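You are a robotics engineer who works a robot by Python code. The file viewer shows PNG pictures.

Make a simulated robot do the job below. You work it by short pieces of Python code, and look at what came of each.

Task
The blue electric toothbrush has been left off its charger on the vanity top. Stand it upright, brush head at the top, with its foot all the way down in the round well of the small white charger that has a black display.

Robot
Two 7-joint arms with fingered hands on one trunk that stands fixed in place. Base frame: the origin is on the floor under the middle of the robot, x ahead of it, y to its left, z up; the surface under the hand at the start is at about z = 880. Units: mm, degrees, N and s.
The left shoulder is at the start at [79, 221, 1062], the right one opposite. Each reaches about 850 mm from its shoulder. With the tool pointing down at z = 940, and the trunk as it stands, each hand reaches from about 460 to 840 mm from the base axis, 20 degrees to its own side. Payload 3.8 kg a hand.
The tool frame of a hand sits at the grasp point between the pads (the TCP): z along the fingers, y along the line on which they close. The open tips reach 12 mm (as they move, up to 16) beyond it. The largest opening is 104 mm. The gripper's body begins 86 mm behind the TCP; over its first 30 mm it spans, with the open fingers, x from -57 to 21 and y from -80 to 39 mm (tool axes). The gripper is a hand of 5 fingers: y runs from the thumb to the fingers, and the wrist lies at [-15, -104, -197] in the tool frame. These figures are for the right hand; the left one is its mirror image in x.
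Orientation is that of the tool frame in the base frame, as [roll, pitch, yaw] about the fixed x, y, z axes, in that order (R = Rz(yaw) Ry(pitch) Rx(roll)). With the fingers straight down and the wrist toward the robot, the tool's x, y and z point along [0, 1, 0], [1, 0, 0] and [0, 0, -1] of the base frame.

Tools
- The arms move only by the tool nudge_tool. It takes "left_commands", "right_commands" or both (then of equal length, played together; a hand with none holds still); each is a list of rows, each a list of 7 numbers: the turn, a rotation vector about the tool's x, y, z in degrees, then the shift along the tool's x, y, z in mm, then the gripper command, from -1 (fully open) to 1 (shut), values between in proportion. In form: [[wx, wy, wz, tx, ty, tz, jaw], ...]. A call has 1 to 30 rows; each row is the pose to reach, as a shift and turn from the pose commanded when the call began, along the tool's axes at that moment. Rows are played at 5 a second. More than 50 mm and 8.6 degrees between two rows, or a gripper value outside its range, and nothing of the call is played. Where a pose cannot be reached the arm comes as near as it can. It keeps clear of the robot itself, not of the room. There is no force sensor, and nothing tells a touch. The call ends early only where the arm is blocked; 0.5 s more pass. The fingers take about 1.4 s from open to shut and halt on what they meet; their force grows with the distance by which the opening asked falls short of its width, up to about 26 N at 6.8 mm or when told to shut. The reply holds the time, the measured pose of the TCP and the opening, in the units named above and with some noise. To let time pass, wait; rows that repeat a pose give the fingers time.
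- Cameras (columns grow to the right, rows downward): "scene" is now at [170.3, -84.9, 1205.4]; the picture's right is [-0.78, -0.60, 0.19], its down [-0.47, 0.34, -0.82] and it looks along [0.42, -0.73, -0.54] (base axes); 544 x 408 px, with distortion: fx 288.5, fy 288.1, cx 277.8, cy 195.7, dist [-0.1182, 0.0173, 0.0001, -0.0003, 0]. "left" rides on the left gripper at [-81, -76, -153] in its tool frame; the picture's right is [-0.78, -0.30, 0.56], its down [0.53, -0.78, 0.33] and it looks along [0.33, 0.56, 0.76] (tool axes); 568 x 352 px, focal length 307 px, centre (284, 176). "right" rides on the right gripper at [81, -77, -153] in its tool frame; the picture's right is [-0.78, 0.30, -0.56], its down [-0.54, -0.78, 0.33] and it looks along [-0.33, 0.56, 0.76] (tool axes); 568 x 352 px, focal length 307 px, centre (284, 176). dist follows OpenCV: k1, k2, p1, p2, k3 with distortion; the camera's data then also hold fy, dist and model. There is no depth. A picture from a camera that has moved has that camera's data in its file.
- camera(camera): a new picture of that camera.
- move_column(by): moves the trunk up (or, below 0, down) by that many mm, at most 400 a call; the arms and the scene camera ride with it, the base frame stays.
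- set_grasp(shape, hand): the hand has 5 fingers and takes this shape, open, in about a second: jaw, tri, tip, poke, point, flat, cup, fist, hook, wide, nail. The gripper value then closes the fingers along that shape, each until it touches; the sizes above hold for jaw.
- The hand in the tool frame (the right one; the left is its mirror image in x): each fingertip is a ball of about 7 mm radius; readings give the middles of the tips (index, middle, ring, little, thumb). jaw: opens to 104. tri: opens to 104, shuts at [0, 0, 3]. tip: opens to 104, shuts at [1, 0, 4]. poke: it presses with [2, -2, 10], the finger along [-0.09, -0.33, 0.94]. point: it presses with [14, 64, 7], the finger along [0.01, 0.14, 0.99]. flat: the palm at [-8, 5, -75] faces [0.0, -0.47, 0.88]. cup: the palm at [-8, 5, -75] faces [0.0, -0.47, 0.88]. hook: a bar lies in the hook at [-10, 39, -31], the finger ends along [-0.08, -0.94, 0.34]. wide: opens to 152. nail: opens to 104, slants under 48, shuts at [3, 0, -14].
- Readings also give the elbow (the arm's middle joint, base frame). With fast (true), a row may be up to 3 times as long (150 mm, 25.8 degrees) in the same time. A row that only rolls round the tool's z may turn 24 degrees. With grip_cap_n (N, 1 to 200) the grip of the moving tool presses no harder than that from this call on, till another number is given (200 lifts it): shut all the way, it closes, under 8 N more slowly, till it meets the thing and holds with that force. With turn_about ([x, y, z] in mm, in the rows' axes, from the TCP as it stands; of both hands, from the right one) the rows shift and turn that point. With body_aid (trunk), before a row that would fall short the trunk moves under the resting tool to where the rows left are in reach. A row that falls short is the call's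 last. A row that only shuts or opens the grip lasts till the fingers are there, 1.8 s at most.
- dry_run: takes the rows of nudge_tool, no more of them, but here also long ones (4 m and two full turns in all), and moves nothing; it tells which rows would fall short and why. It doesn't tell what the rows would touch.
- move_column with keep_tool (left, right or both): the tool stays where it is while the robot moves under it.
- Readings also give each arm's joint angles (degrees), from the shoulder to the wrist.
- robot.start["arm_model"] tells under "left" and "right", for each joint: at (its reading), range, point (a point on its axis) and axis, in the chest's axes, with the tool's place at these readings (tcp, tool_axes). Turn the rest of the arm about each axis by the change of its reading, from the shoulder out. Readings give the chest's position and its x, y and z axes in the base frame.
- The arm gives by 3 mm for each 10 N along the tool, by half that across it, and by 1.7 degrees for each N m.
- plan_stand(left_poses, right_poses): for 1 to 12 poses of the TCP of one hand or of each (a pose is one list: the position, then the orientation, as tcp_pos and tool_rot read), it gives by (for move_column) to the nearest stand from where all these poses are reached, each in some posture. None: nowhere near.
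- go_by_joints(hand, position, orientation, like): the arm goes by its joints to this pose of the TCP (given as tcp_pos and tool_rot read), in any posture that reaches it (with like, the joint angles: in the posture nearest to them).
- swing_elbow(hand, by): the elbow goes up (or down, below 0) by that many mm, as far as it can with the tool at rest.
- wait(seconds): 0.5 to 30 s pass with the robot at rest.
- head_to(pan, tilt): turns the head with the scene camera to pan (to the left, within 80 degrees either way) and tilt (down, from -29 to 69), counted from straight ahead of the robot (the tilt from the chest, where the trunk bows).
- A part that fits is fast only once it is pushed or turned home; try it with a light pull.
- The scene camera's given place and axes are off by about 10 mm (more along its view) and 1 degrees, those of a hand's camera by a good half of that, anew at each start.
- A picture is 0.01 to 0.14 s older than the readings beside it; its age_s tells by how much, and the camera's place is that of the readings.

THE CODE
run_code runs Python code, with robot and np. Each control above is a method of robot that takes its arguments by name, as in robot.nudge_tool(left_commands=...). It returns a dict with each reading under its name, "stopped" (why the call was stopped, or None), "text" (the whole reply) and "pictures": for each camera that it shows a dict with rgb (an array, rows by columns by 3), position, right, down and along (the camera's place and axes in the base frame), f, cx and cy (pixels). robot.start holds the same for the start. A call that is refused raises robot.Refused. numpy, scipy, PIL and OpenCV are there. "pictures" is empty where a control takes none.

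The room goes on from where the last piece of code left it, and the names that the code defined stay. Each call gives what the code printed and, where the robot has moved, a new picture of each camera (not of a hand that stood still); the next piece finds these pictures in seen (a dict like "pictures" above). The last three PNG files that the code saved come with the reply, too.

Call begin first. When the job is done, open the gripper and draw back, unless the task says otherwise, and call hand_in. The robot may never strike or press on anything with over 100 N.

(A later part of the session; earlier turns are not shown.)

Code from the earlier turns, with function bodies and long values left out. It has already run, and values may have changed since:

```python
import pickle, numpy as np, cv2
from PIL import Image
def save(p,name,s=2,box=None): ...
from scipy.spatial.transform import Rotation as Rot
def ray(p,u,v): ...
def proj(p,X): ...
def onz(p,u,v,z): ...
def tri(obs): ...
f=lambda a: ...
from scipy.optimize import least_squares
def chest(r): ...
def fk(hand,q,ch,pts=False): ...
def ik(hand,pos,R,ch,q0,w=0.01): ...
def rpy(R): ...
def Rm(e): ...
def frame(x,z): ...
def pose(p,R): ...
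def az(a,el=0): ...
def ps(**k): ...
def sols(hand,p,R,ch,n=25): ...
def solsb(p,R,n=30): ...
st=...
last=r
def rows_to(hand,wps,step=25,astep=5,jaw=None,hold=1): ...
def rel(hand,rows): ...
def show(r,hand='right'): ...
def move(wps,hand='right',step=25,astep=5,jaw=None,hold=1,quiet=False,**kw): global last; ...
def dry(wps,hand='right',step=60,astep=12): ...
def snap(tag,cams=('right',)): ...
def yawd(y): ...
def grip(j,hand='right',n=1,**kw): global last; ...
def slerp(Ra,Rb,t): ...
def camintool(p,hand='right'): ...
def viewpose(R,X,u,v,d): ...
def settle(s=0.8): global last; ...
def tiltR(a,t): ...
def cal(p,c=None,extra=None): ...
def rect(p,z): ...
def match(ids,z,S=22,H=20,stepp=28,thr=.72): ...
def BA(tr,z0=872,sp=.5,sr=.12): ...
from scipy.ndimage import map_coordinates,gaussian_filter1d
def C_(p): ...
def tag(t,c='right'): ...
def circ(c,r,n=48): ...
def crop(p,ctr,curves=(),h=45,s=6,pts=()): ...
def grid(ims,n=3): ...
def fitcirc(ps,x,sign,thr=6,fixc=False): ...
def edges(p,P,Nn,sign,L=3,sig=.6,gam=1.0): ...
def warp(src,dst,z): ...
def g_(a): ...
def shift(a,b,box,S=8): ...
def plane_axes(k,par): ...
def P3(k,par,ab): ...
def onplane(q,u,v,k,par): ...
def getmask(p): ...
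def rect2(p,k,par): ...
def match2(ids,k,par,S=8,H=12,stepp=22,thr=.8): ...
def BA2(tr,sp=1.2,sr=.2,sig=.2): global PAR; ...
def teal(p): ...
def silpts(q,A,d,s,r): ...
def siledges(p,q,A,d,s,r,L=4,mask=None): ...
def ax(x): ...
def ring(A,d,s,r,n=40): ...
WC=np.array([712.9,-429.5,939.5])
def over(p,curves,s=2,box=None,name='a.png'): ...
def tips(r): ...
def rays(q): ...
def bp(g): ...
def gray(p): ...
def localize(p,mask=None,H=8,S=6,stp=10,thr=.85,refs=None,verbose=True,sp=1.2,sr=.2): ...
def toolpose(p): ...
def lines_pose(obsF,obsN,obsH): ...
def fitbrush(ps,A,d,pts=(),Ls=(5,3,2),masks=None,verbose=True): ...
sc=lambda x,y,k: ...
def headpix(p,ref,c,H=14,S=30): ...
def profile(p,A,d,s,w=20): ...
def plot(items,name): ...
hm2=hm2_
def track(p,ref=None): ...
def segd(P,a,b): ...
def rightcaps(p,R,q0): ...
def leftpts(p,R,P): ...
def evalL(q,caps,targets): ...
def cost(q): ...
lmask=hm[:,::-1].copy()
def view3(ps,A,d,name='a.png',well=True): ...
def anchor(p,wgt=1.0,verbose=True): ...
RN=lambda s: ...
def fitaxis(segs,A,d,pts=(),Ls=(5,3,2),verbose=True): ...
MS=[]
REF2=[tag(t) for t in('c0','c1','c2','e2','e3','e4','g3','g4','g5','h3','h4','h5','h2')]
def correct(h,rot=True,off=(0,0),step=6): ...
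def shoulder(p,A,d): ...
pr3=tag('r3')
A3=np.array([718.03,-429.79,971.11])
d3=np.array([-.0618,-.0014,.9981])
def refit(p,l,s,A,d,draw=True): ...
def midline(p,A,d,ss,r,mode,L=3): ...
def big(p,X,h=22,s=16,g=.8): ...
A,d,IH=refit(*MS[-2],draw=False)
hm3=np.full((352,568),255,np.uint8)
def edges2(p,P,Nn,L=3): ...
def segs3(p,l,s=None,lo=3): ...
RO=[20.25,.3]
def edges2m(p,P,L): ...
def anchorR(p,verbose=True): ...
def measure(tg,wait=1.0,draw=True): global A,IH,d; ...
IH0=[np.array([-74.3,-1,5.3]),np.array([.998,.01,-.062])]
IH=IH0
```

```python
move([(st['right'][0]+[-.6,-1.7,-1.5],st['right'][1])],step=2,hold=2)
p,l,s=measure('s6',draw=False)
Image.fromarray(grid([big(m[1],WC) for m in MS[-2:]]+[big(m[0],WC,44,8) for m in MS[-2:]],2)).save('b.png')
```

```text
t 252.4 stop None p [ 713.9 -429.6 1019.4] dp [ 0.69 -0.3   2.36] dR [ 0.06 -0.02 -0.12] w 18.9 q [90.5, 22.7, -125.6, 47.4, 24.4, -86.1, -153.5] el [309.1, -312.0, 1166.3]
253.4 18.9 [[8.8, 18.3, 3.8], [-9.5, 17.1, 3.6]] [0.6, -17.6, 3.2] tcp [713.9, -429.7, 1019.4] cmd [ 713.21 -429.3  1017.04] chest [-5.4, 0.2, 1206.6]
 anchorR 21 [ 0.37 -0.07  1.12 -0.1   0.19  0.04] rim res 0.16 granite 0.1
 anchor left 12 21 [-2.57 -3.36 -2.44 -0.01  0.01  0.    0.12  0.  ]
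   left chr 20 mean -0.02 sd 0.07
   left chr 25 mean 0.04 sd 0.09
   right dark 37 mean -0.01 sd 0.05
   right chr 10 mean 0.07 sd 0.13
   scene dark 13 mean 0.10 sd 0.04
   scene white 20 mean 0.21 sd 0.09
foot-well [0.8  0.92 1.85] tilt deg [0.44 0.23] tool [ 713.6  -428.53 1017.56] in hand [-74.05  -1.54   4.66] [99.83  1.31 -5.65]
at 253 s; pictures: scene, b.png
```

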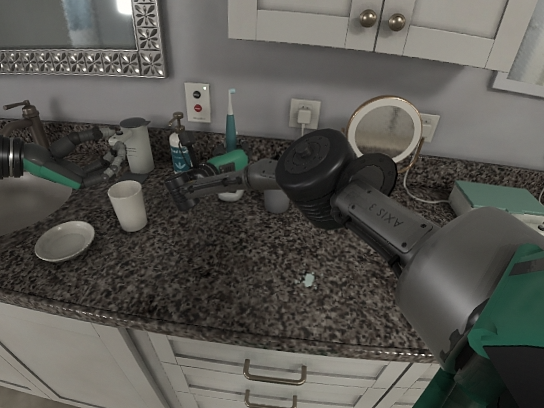

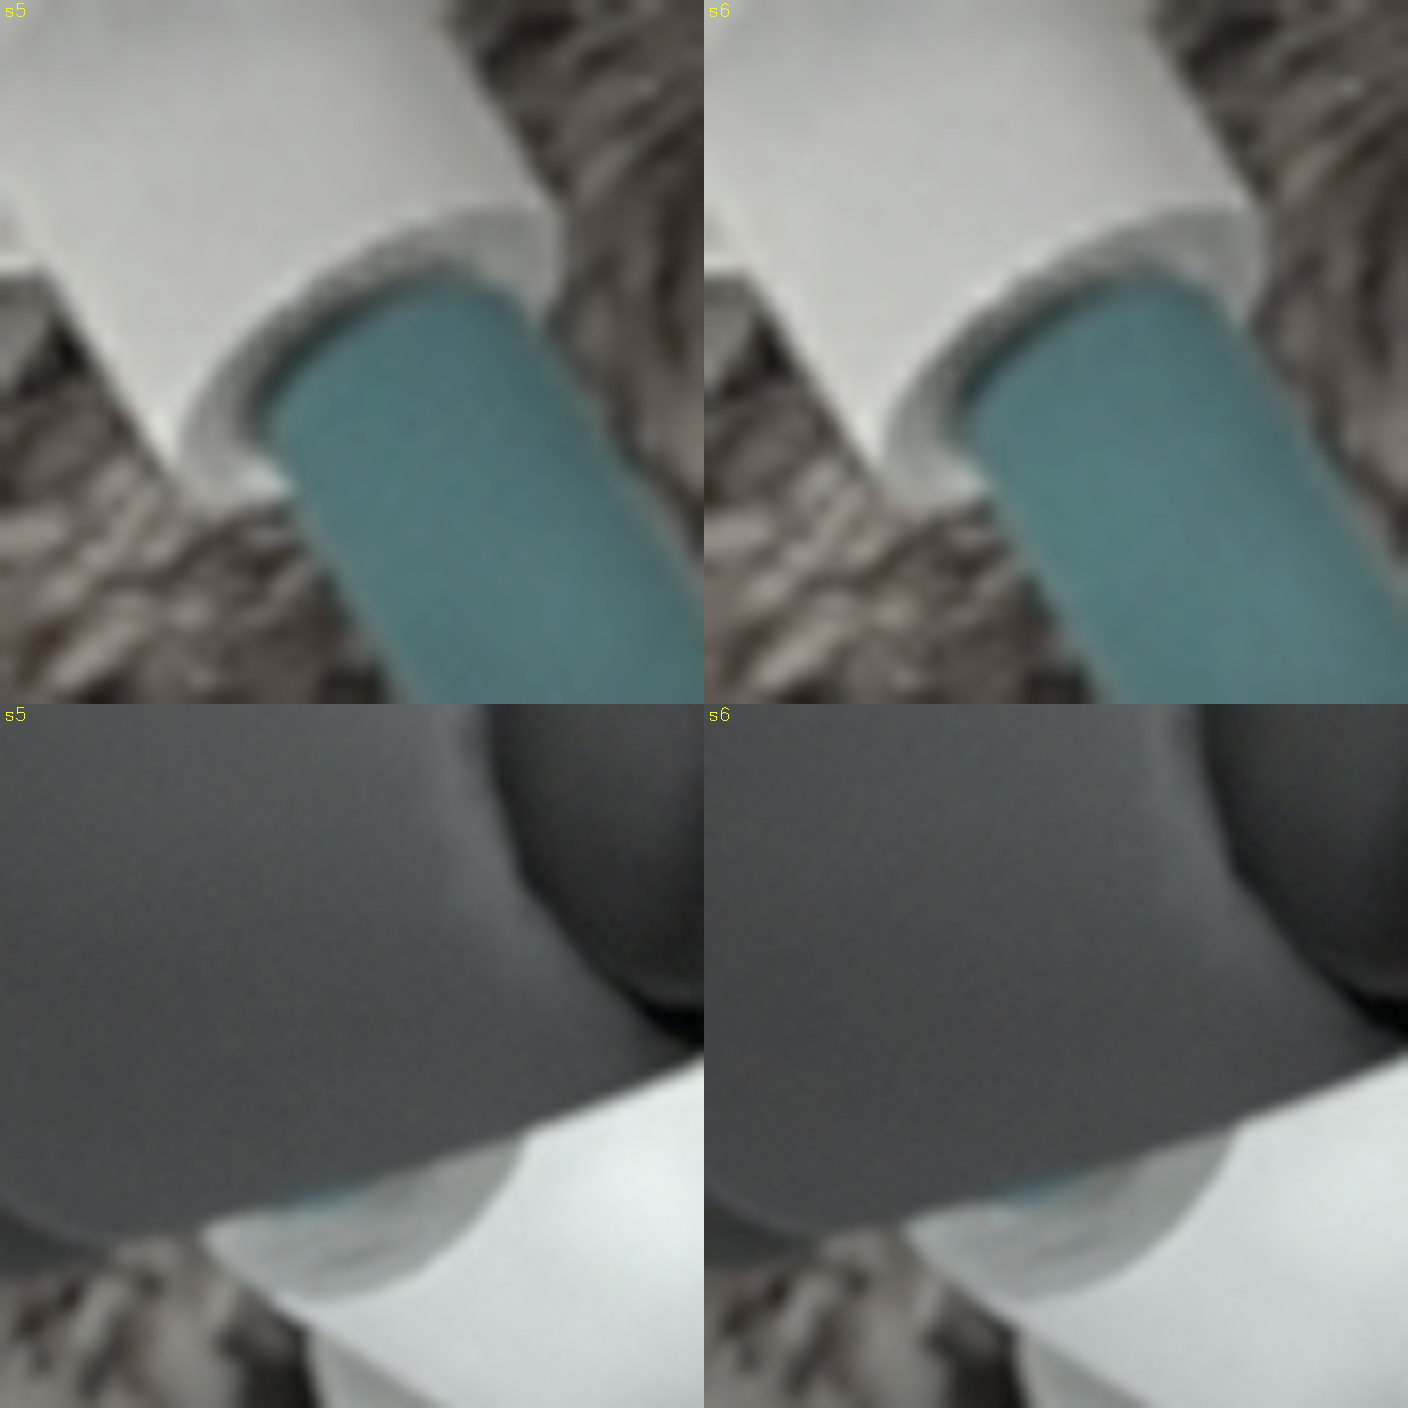

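```python
p0=st['right'][0]
move([(p0+[-.7,-.8,-.5],st['right'][1]),(p0+[-.7,-.8,-5],st['right'][1])],step=1.5,hold=2)
p,l,s=measure('s7',draw=False)
Image.fromarray(grid([big(m[1],WC) for m in MS[-2:]]+[big(m[0],WC,44,8) for m in MS[-2:]],2)).save('b.png')
```

```text
t 254.7 stop None p [ 711.6 -431.1 1014.7] dp [-0.91 -1.    2.66] dR [-0.09 -0.2  -0.02] w 18.9 q [90.1, 22.8, -125.7, 47.3, 24.2, -86.0, -153.1] el [310.5, -311.5, 1162.4]
255.7 18.9 [[8.8, 18.3, 3.8], [-9.5, 17.1, 3.6]] [0.6, -17.6, 3.2] tcp [711.6, -430.9, 1014.6] cmd [ 712.51 -430.1  1012.04] chest [-6.0, 0.5, 1206.6]
 anchorR 18 [-0.93  0.43 -1.07  0.01  0.07  0.01] rim res 0.18 granite 0.09
 anchor left 11 20 [-2.56 -3.43 -2.42 -0.02  0.   -0.01  0.1  -0.01]
   left chr 19 mean -0.01 sd 0.06
   left chr 25 mean 0.07 sd 0.12
   right dark 37 mean -0.01 sd 0.05
   right chr 10 mean 0.13 sd 0.19
   scene dark 13 mean 0.24 sd 0.08
   scene white 20 mean 0.26 sd 0.15
foot-well [-0.99 -0.23 -0.73] tilt deg [0.47 0.56] tool [ 711.9  -429.55 1014.51] in hand [-73.58  -1.45   4.52] [99.83  0.89 -5.76]
at 256 s; pictures: scene, right, b.png
```

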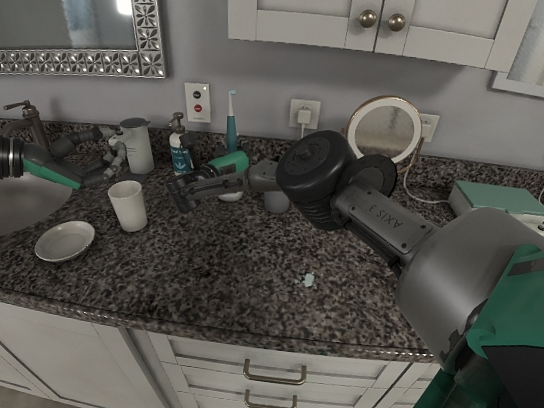

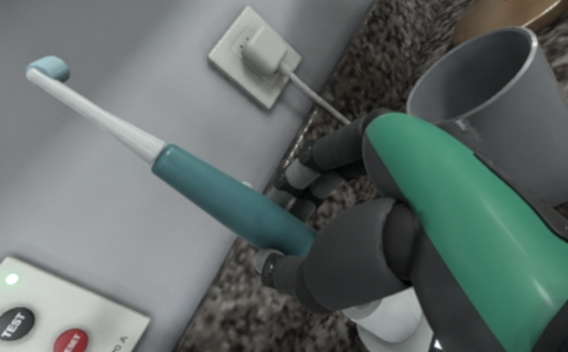

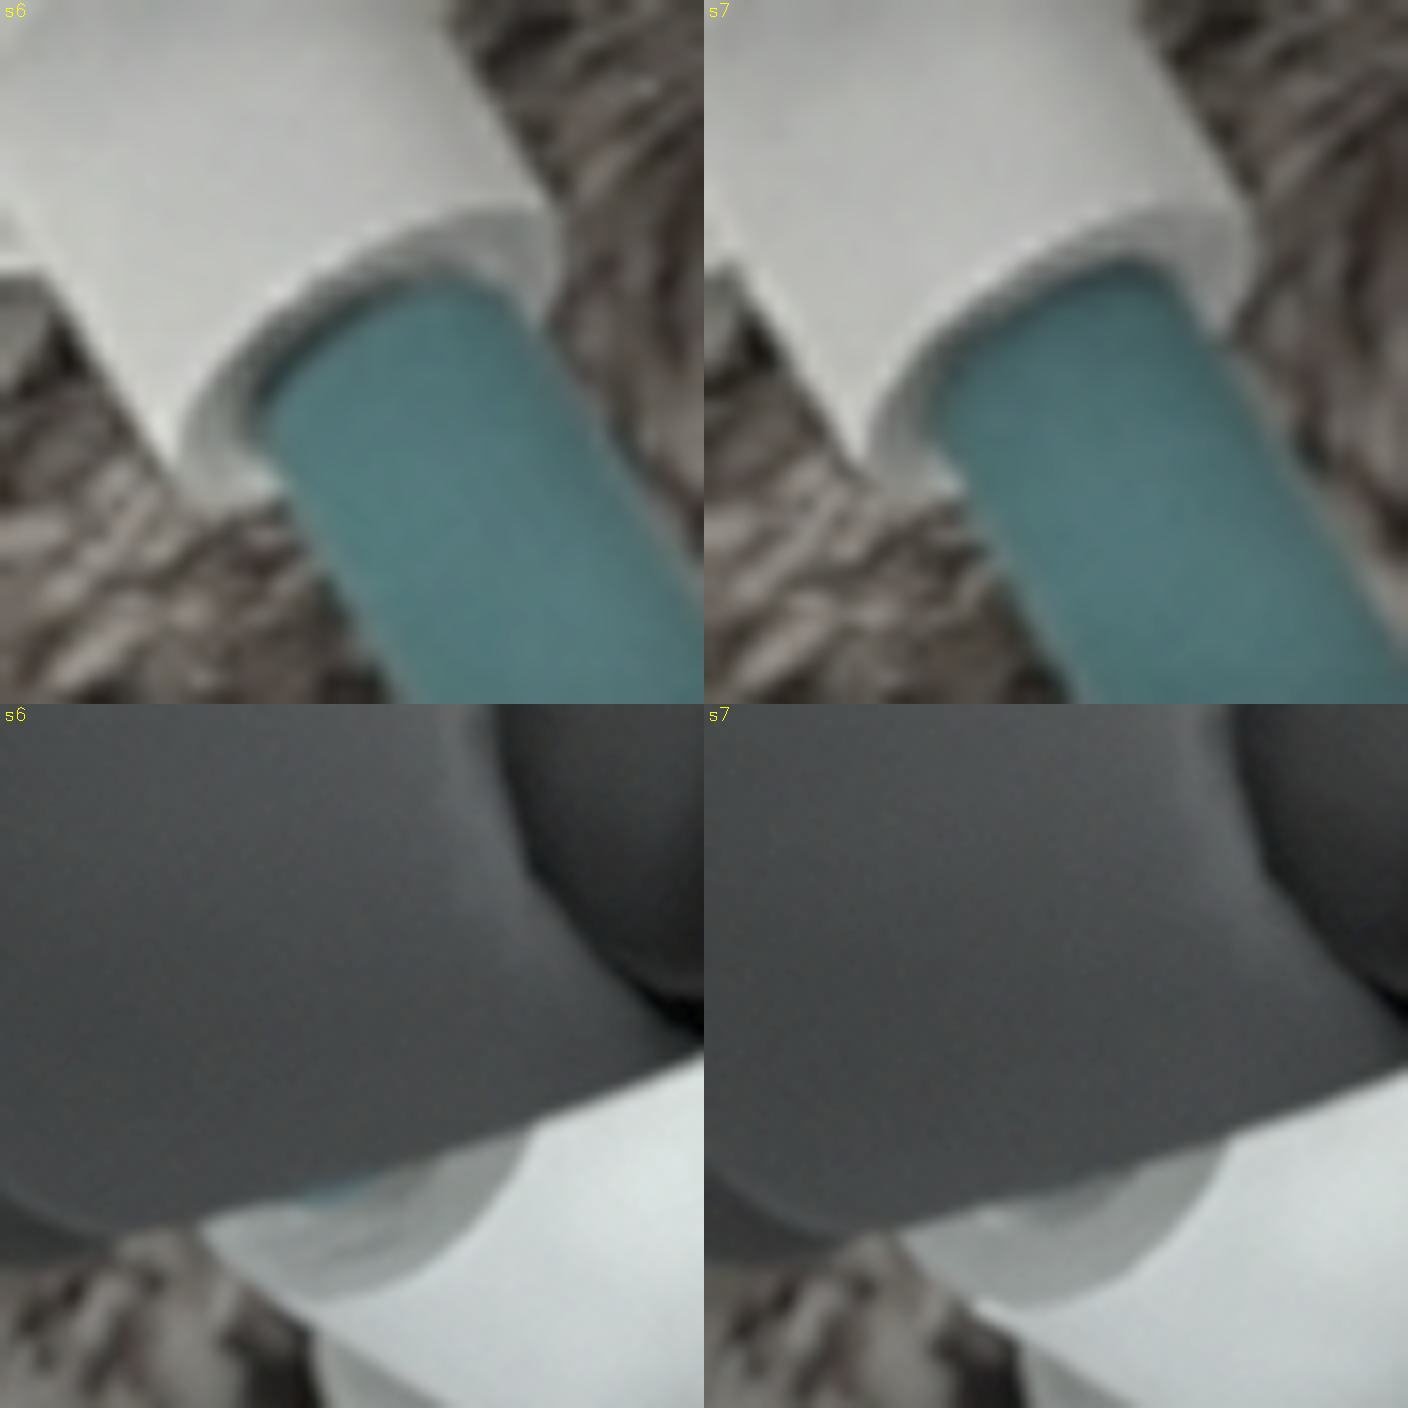

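```python
p0=st['right'][0].copy()
move([(p0+[1.3,.6,0],st['right'][1])],step=.7,hold=2)
p,l,s=measure('s8',draw=False)
Image.fromarray(grid([big(m[1],WC) for m in MS[-2:]]+[big(m[0],WC,44,8) for m in MS[-2:]],2)).save('b.png')
```

```text
t 256.8 stop None p [ 712.8 -429.2 1014.9] dp [-1.01  0.3   2.86] dR [ 0.02 -0.22 -0.12] w 18.9 q [89.8, 22.4, -125.6, 46.6, 24.2, -85.9, -153.3] el [309.1, -309.8, 1162.6]
257.8 18.9 [[9.2, 17.0, 4.6], [-9.5, 17.1, 3.6]] [0.6, -17.6, 3.2] tcp [712.8, -429.2, 1014.9] cmd [ 713.81 -429.5  1012.04] chest [-5.5, -0.8, 1207.6]
 anchorR 15 [-0.43  0.02  0.91  0.05  0.1  -0.03] rim res 0.1 granite 0.11
 anchor left 9 21 [-1.2  -2.86 -2.74 -0.07 -0.09 -0.07  0.07 -0.01]
   left chr 19 mean -0.03 sd 0.11
   left chr 25 mean 0.04 sd 0.13
   right dark 37 mean -0.01 sd 0.04
   right chr 10 mean 0.09 sd 0.15
   scene dark 13 mean 0.09 sd 0.06
   scene white 20 mean 0.20 sd 0.22
foot-well [-0.85 -0.92 -0.72] tilt deg [1.   1.61] tool [ 712.42 -428.27 1014.19] in hand [-73.27   0.36   5.06] [99.83 -1.08 -5.76]
at 258 s; pictures: scene, b.png
```

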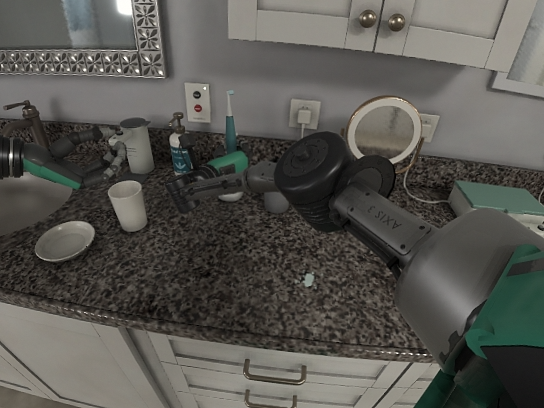

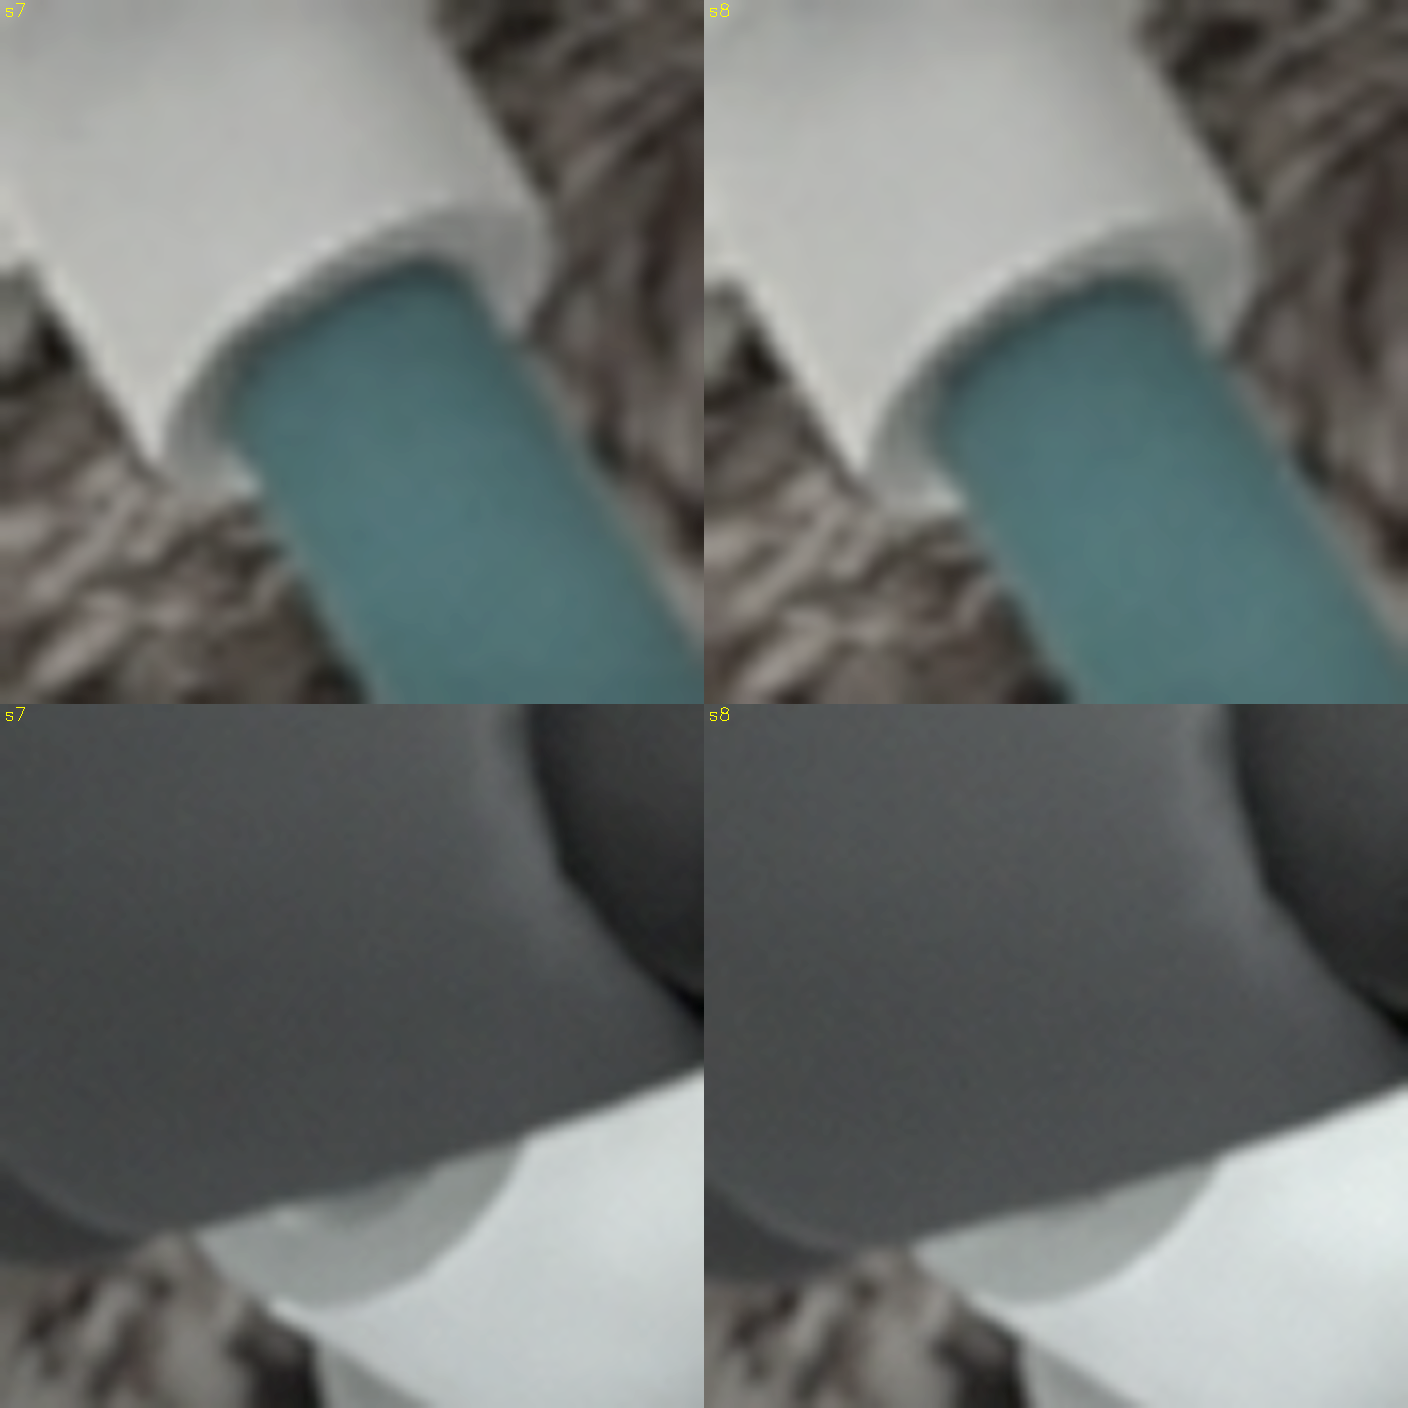

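```python
U=az(60);V=az(-30)
def goto(u,v,h,th,f=None,dd=None,**k):
    f=A-2*d if f is None else f;dd=d if dd is None else dd
    dt=np.sin(np.radians(th))*U+np.cos(np.radians(th))*np.array([0,0,1.]);w=np.cross(dd,dt);n=np.linalg.norm(w)
    Q=Rot.from_rotvec(w/n*np.arcsin(n)).as_matrix();p0,R0_,_=st['right']
    return (WC+u*U+v*V+[0,0,h]+Q@(p0-f),Q@R0_)
def uv(): 
    f=A-2*d-WC;print('  u,v,h = %.2f %.2f %.2f   lean u,v = %.1f %.1f'%(f@U,f@V,f[2],np.degrees(np.arcsin(d@U)),np.degrees(np.arcsin(d@V))));return np.array([f@U,f@V,f[2]])
move([(st['right'][0]+[0,0,9],st['right'][1])],step=3,hold=1)
w=goto(-2.5,0,6,11,f=A-2*d+[0,0,7.5]);dry([w])
move([w],step=4,astep=2,hold=2)
p,l,s=measure('t1');uv()
```

```text
t 258.8 stop None p [ 713.7 -430.2 1021.9] dp [-0.11 -0.7   0.86] dR [ 0.17 -0.04 -0.13] w 18.9 q [90.9, 23.1, -125.4, 48.0, 24.2, -86.2, -153.8] el [309.4, -315.0, 1165.9]
every row is in reach
right fingertips at the last pose, as now bent (base frame): [[716.0, -436.0, 1033.0], [713.0, -438.0, 1015.0], [662.0, -386.0, 999.0], [656.0, -386.0, 988.0], [731.0, -407.0, 1017.0]]
t 260.4 stop None p [ 720.  -420.6 1019.8] dp [ 0.75 -0.13  0.74] dR [ 0.33 -0.05  0.02] w 19.3 q [88.4, 19.0, -128.1, 41.9, 22.4, -86.8, -159.4] el [316.0, -294.5, 1155.4]
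261.4 19.3 [[9.1, 17.7, 4.0], [-9.9, 17.1, 3.5]] [0.6, -17.6, 3.2] tcp [720.0, -420.7, 1019.7] cmd [ 719.25 -420.47 1019.06] chest [-4.7, -0.7, 1205.9]
 anchorR 27 [-0.62 -0.78 -0.36 -0.09  0.03  0.03] rim res 0.18 granite 0.08
 anchor left 27 21 [-2.17 -3.13 -2.45 -0.06 -0.09 -0.14  0.03 -0.04]
   left chr 19 mean -0.01 sd 0.10
   left chr 25 mean -0.01 sd 0.08
   right dark 37 mean -0.00 sd 0.06
   right chr 6 mean 0.31 sd 0.13
   scene dark 13 mean -0.11 sd 0.06
   scene white 20 mean -0.03 sd 0.05
foot-well [ 0.29 -1.46  3.69] tilt deg [4.74 7.69] tool [ 718.43 -420.36 1018.99] in hand [-74.51  -1.65   5.37] [99.82  1.81 -5.71]
  u,v,h = -1.12 0.99 3.69   lean u,v = 9.1 0.3
at 261 s; pictures: scene, right, a.png
```

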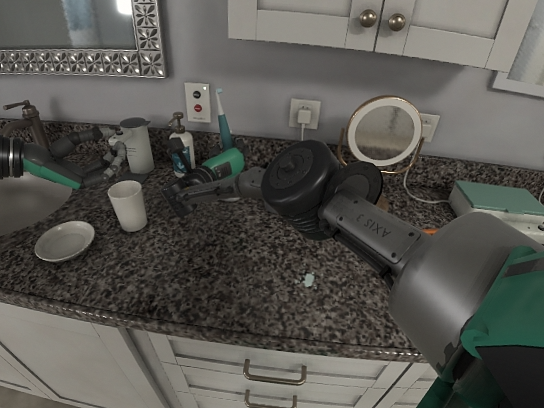

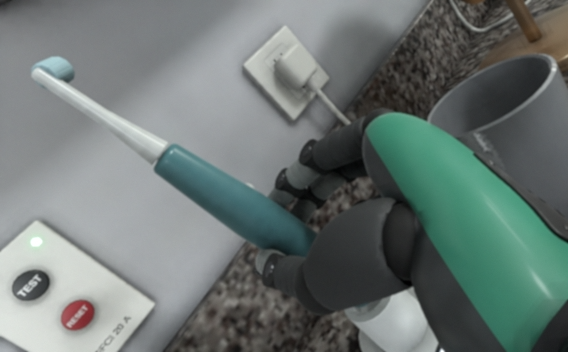

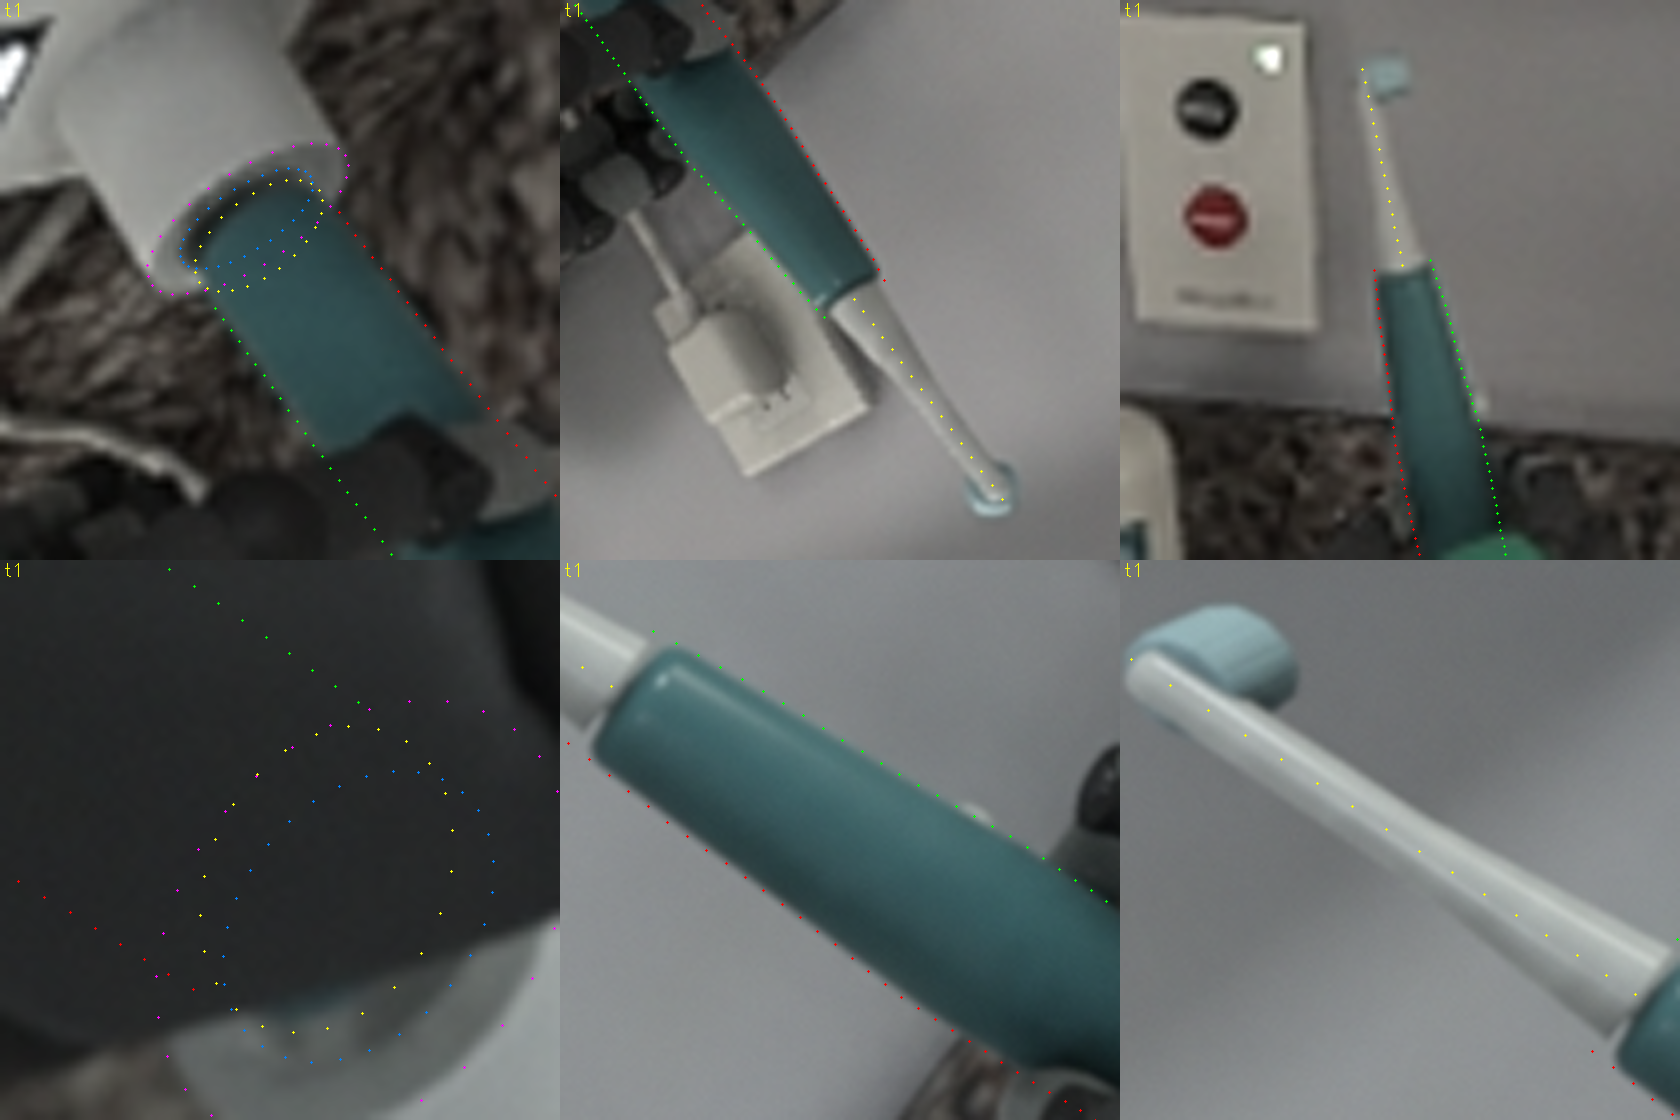

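```python
w1=goto(-2.2,0,3,11);w2=goto(-2.2,0,-.2,11)
move([w1,w2],step=1.5,astep=1.5,hold=2)
p,l,s=measure('t2',draw=False);uv()
Image.fromarray(grid([big(m[1],WC) for m in MS[-2:]]+[big(m[0],WC,44,8) for m in MS[-2:]],2)).save('b.png')
```

```text
t 262.9 stop None p [ 719.3 -417.8 1017. ] dp [0.46 0.74 2.28] dR [ 0.18 -0.15 -0.12] w 19.3 q [87.3, 18.0, -128.7, 40.3, 21.7, -87.0, -159.8] el [315.3, -287.8, 1150.9]
263.9 19.3 [[9.1, 17.7, 4.0], [-9.9, 17.1, 3.5]] [0.6, -17.6, 3.2] tcp [719.3, -417.7, 1017.0] cmd [ 718.84 -418.54 1014.72] chest [-4.7, -0.7, 1205.9]
 anchorR 19 [ 0.14 -1.24 -0.56 -0.08  0.   -0.04] rim res 0.17 granite 0.1
 anchor left 11 20 [-2.17 -3.02 -2.38 -0.04 -0.09 -0.14  0.1  -0.02]
   left chr 16 mean -0.02 sd 0.14
   left chr 25 mean 0.01 sd 0.09
   right dark 37 mean -0.01 sd 0.06
   right chr 10 mean 0.31 sd 0.22
   scene dark 13 mean -0.05 sd 0.04
   scene white 20 mean 0.05 sd 0.14
foot-well [-1.05 -1.26  0.3 ] tilt deg [5.32 9.4 ] tool [ 717.99 -418.1  1015.21] in hand [-74.51  -1.83   5.11] [99.82  1.88 -5.66]
  u,v,h = -1.62 -0.28 0.30   lean u,v = 10.9 -0.1
at 264 s; pictures: scene, right, b.png
```

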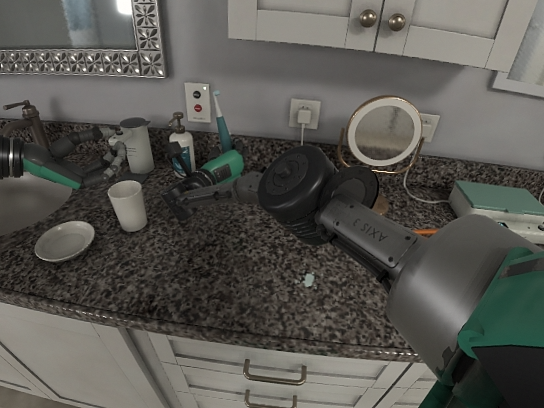

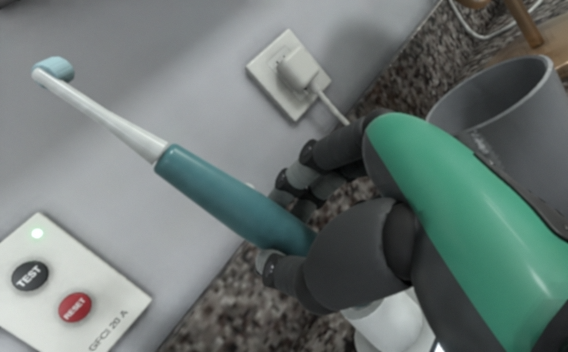

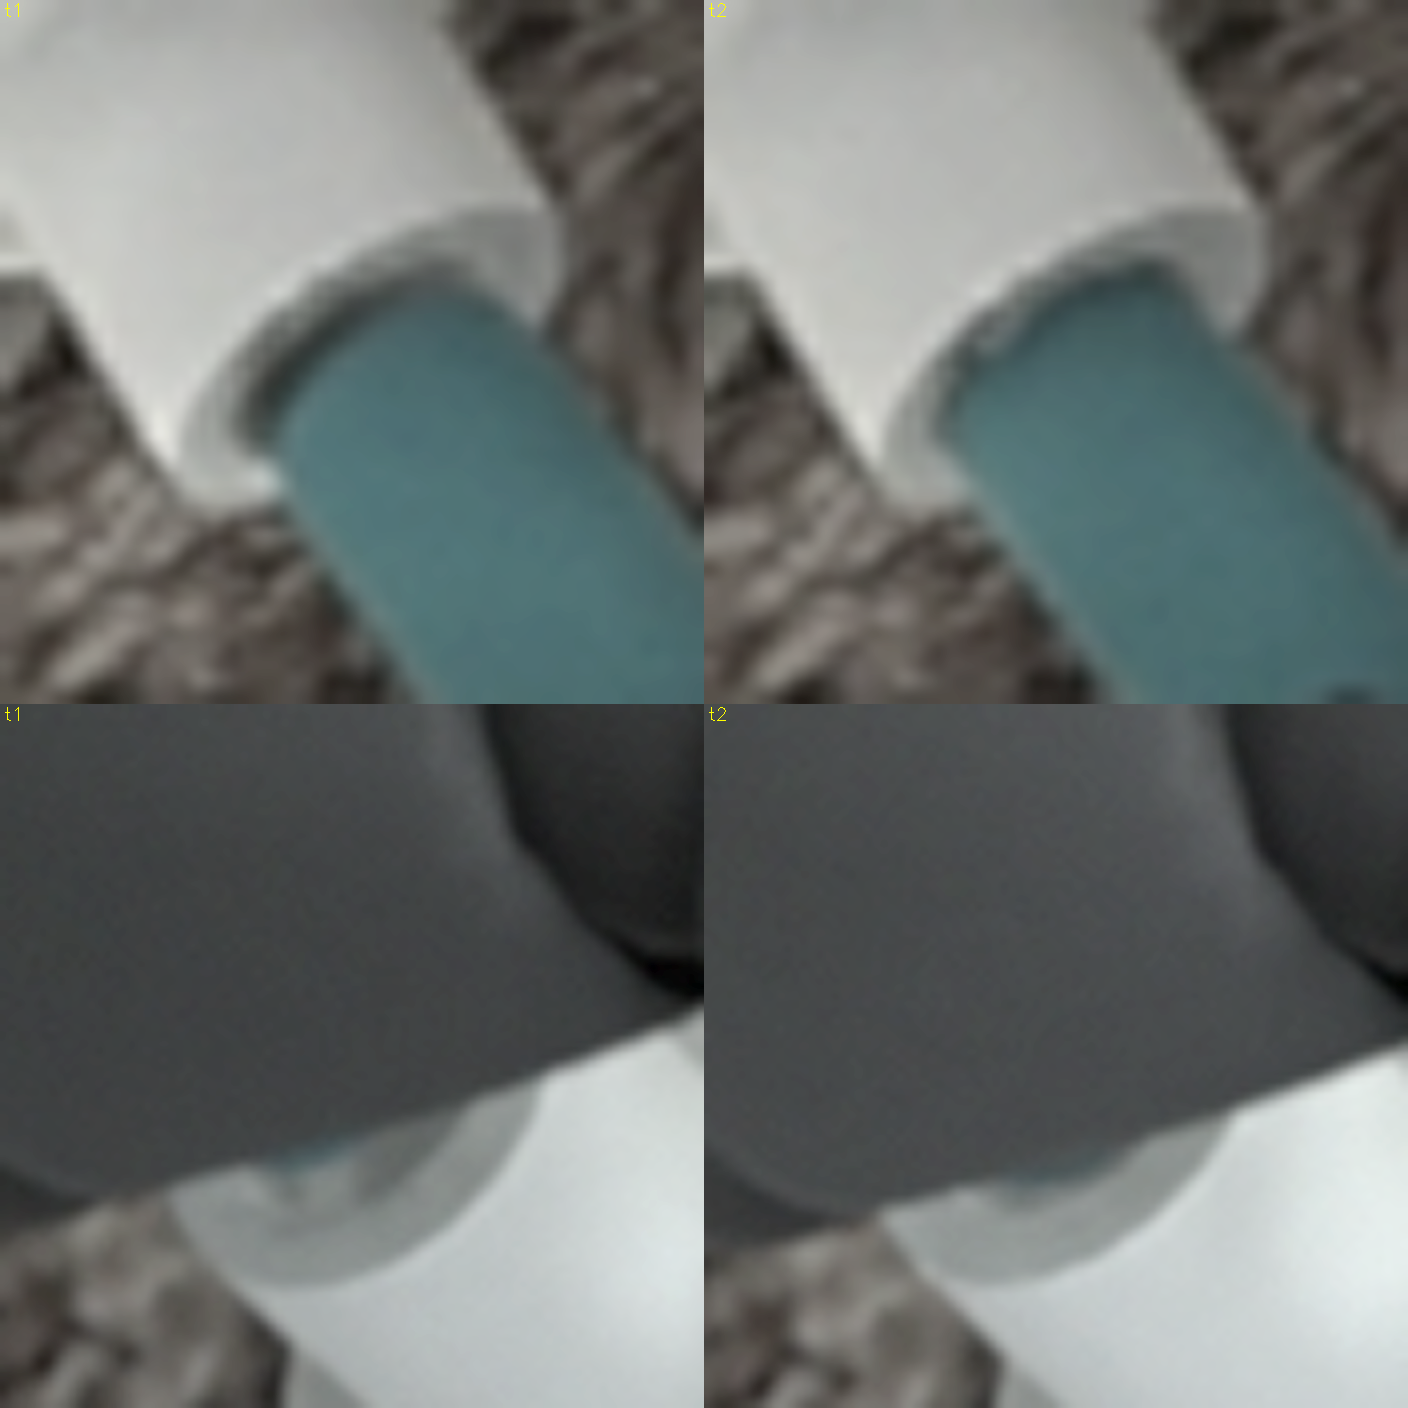

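```python
ws=[goto(1.2,0,-.3,11),goto(1.2,0,-2,9.5),goto(1.0,0,-4,7)]
move(ws,step=1.2,astep=1,hold=2)
p,l,s=measure('t3',draw=False);uv()
Image.fromarray(grid([big(m[1],WC) for m in MS[-2:]]+[big(m[0],WC,44,8) for m in MS[-2:]],2)).save('b.png')
```

```text
t 266.3 stop None p [ 716.6 -420.5 1013.1] dp [-1.36  0.38  1.91] dR [-0.22 -0.28 -0.2 ] w 19.4 q [87.4, 18.8, -127.3, 41.2, 22.1, -86.5, -157.6] el [313.4, -293.1, 1146.8]
267.3 19.4 [[8.7, 16.9, 3.4], [-9.2, 17.6, 4.0]] [0.6, -17.6, 3.2] tcp [716.6, -420.6, 1013.2] cmd [ 717.96 -420.88 1011.19] chest [-5.9, 0.4, 1206.8]
 anchorR 13 [-0.17 -0.28  0.29  0.1   0.06  0.01] rim res 0.16 granite 0.11
 anchor left 5 21 [-2.2  -2.81 -3.29 -0.16 -0.02 -0.    0.04 -0.06]
   left chr 17 mean -0.04 sd 0.10
   left chr 25 mean 0.08 sd 0.08
   right dark 37 mean -0.02 sd 0.05
   right chr 10 mean 0.35 sd 0.16
   scene dark 13 mean 0.28 sd 0.06
   scene white 20 mean 0.25 sd 0.11
foot-well [ 0.45 -0.35 -1.44] tilt deg [3.01 8.28] tool [ 716.78 -420.29 1012.89] in hand [-73.29  -1.28   5.68] [99.68 -0.24 -8.03]
  u,v,h = -0.08 0.57 -1.44   lean u,v = 8.7 -1.5
at 267 s; pictures: scene, right, b.png
```

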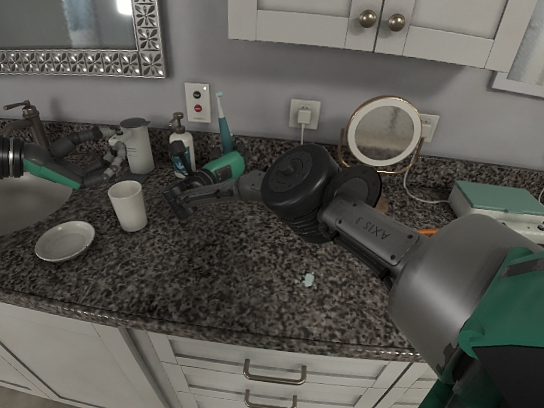

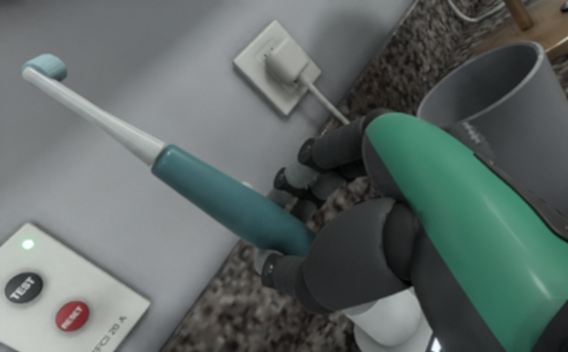

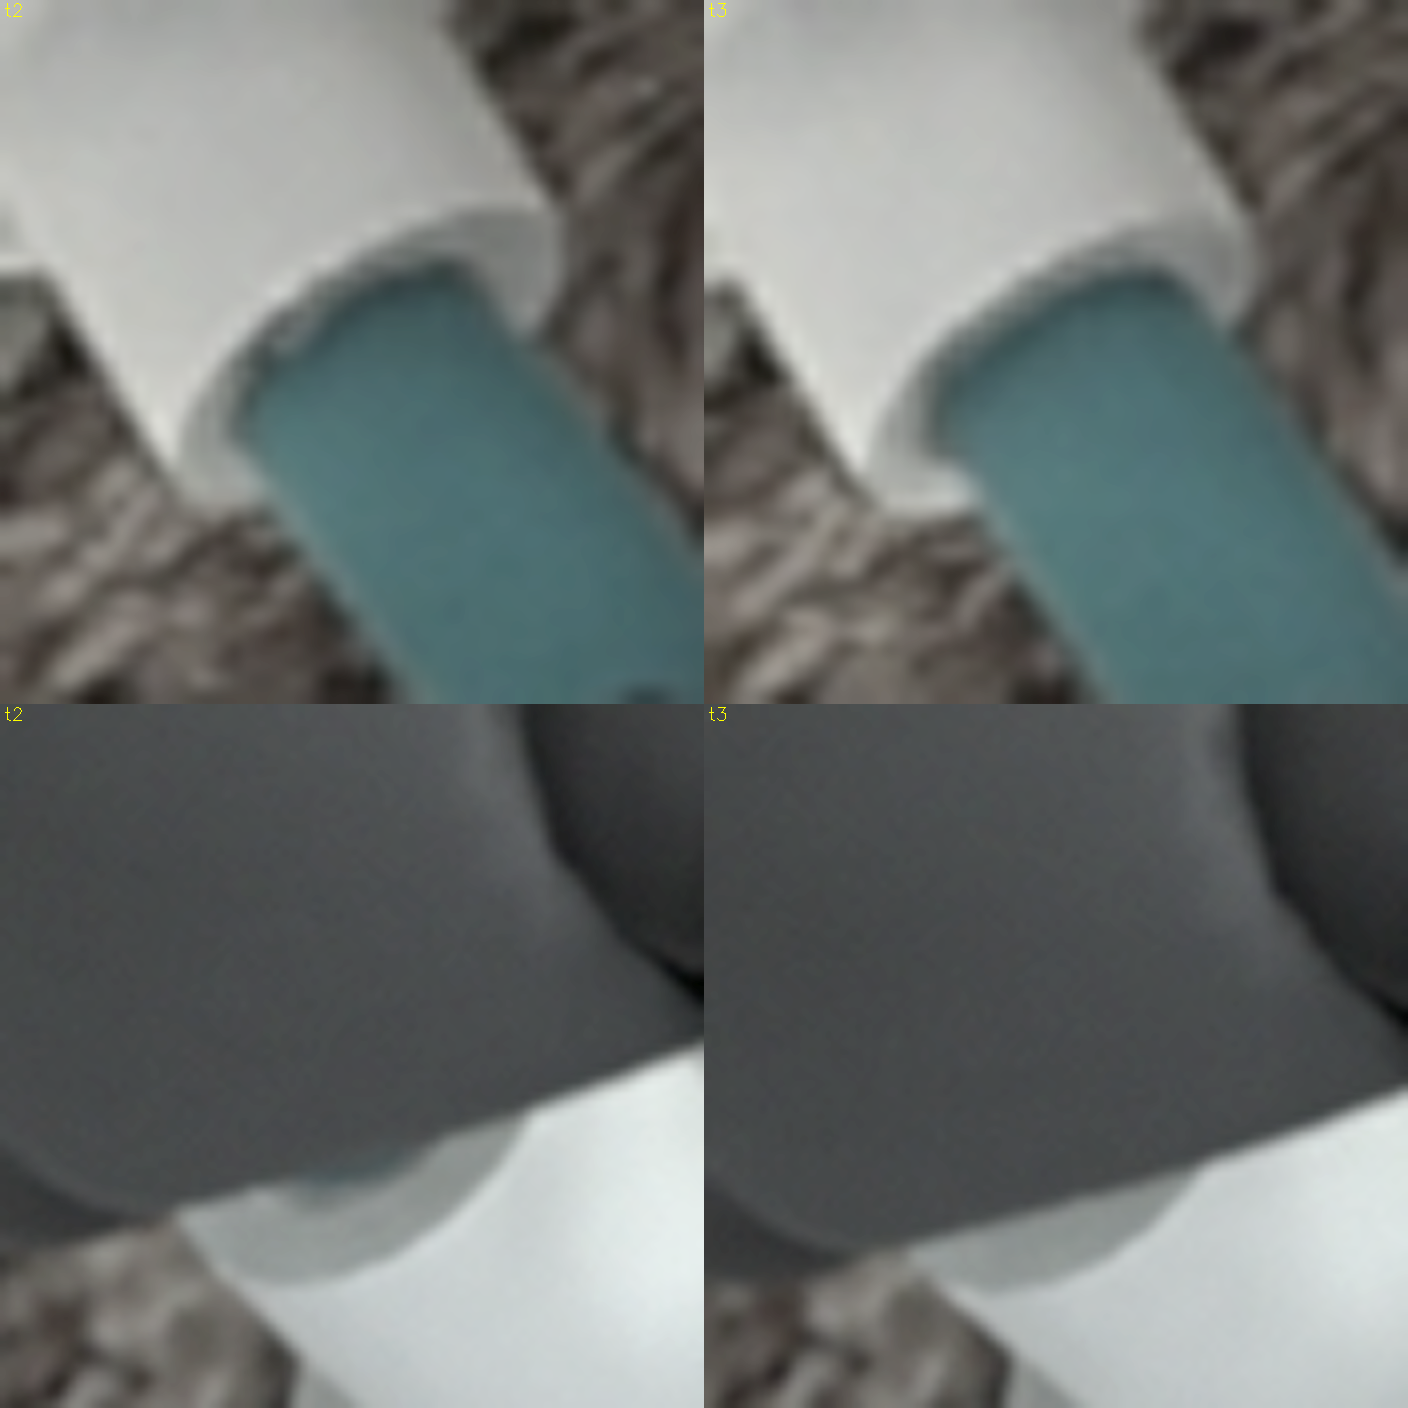

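```python
ws=[goto(.6,0,-1.8,6),goto(.5,0,-2.4,3),goto(.3,0,-3,0.5)]
move(ws,step=1.5,astep=1,hold=2)
p,l,s=measure('t4',draw=False);uv()
Image.fromarray(grid([big(m[1],WC) for m in MS[-2:]]+[big(m[0],WC,44,8) for m in MS[-2:]],2)).save('b.png')
```

```text
t 270.0 stop None p [ 713.4 -429.9 1015.5] dp [-0.7   0.49  5.19] dR [ 0.01 -0.12 -0.47] w 20.4 q [90.0, 23.3, -123.8, 47.4, 24.3, -85.5, -154.4] el [307.9, -313.5, 1164.4]
271.0 20.4 [[8.0, 16.7, 3.5], [-8.9, 17.8, 4.2]] [0.6, -17.6, 3.2] tcp [713.5, -430.1, 1015.5] cmd [ 714.1  -430.39 1010.31] chest [-6.2, 0.6, 1206.8]
 anchorR 15 [-0.51 -0.32  0.32 -0.04  0.04 -0.01] rim res 0.11 granite 0.08
 anchor left 10 21 [-2.17 -2.53 -3.26 -0.12 -0.01  0.    0.09  0.01]
   left chr 19 mean -0.01 sd 0.08
   left chr 25 mean 0.03 sd 0.09
   right dark 37 mean -0.00 sd 0.05
   right chr 10 mean 0.02 sd 0.19
   scene dark 13 mean -0.00 sd 0.07
   scene white 20 mean 0.21 sd 0.08
foot-well [ 0.41 -1.68 -0.66] tilt deg [-0.23  0.76] tool [ 712.57 -430.21 1013.89] in hand [-72.71   0.21   7.16] [99.56 -0.61 -9.3 ]
  u,v,h = -1.25 1.19 -0.66   lean u,v = 0.5 -0.6
at 271 s; pictures: scene, right, b.png
```

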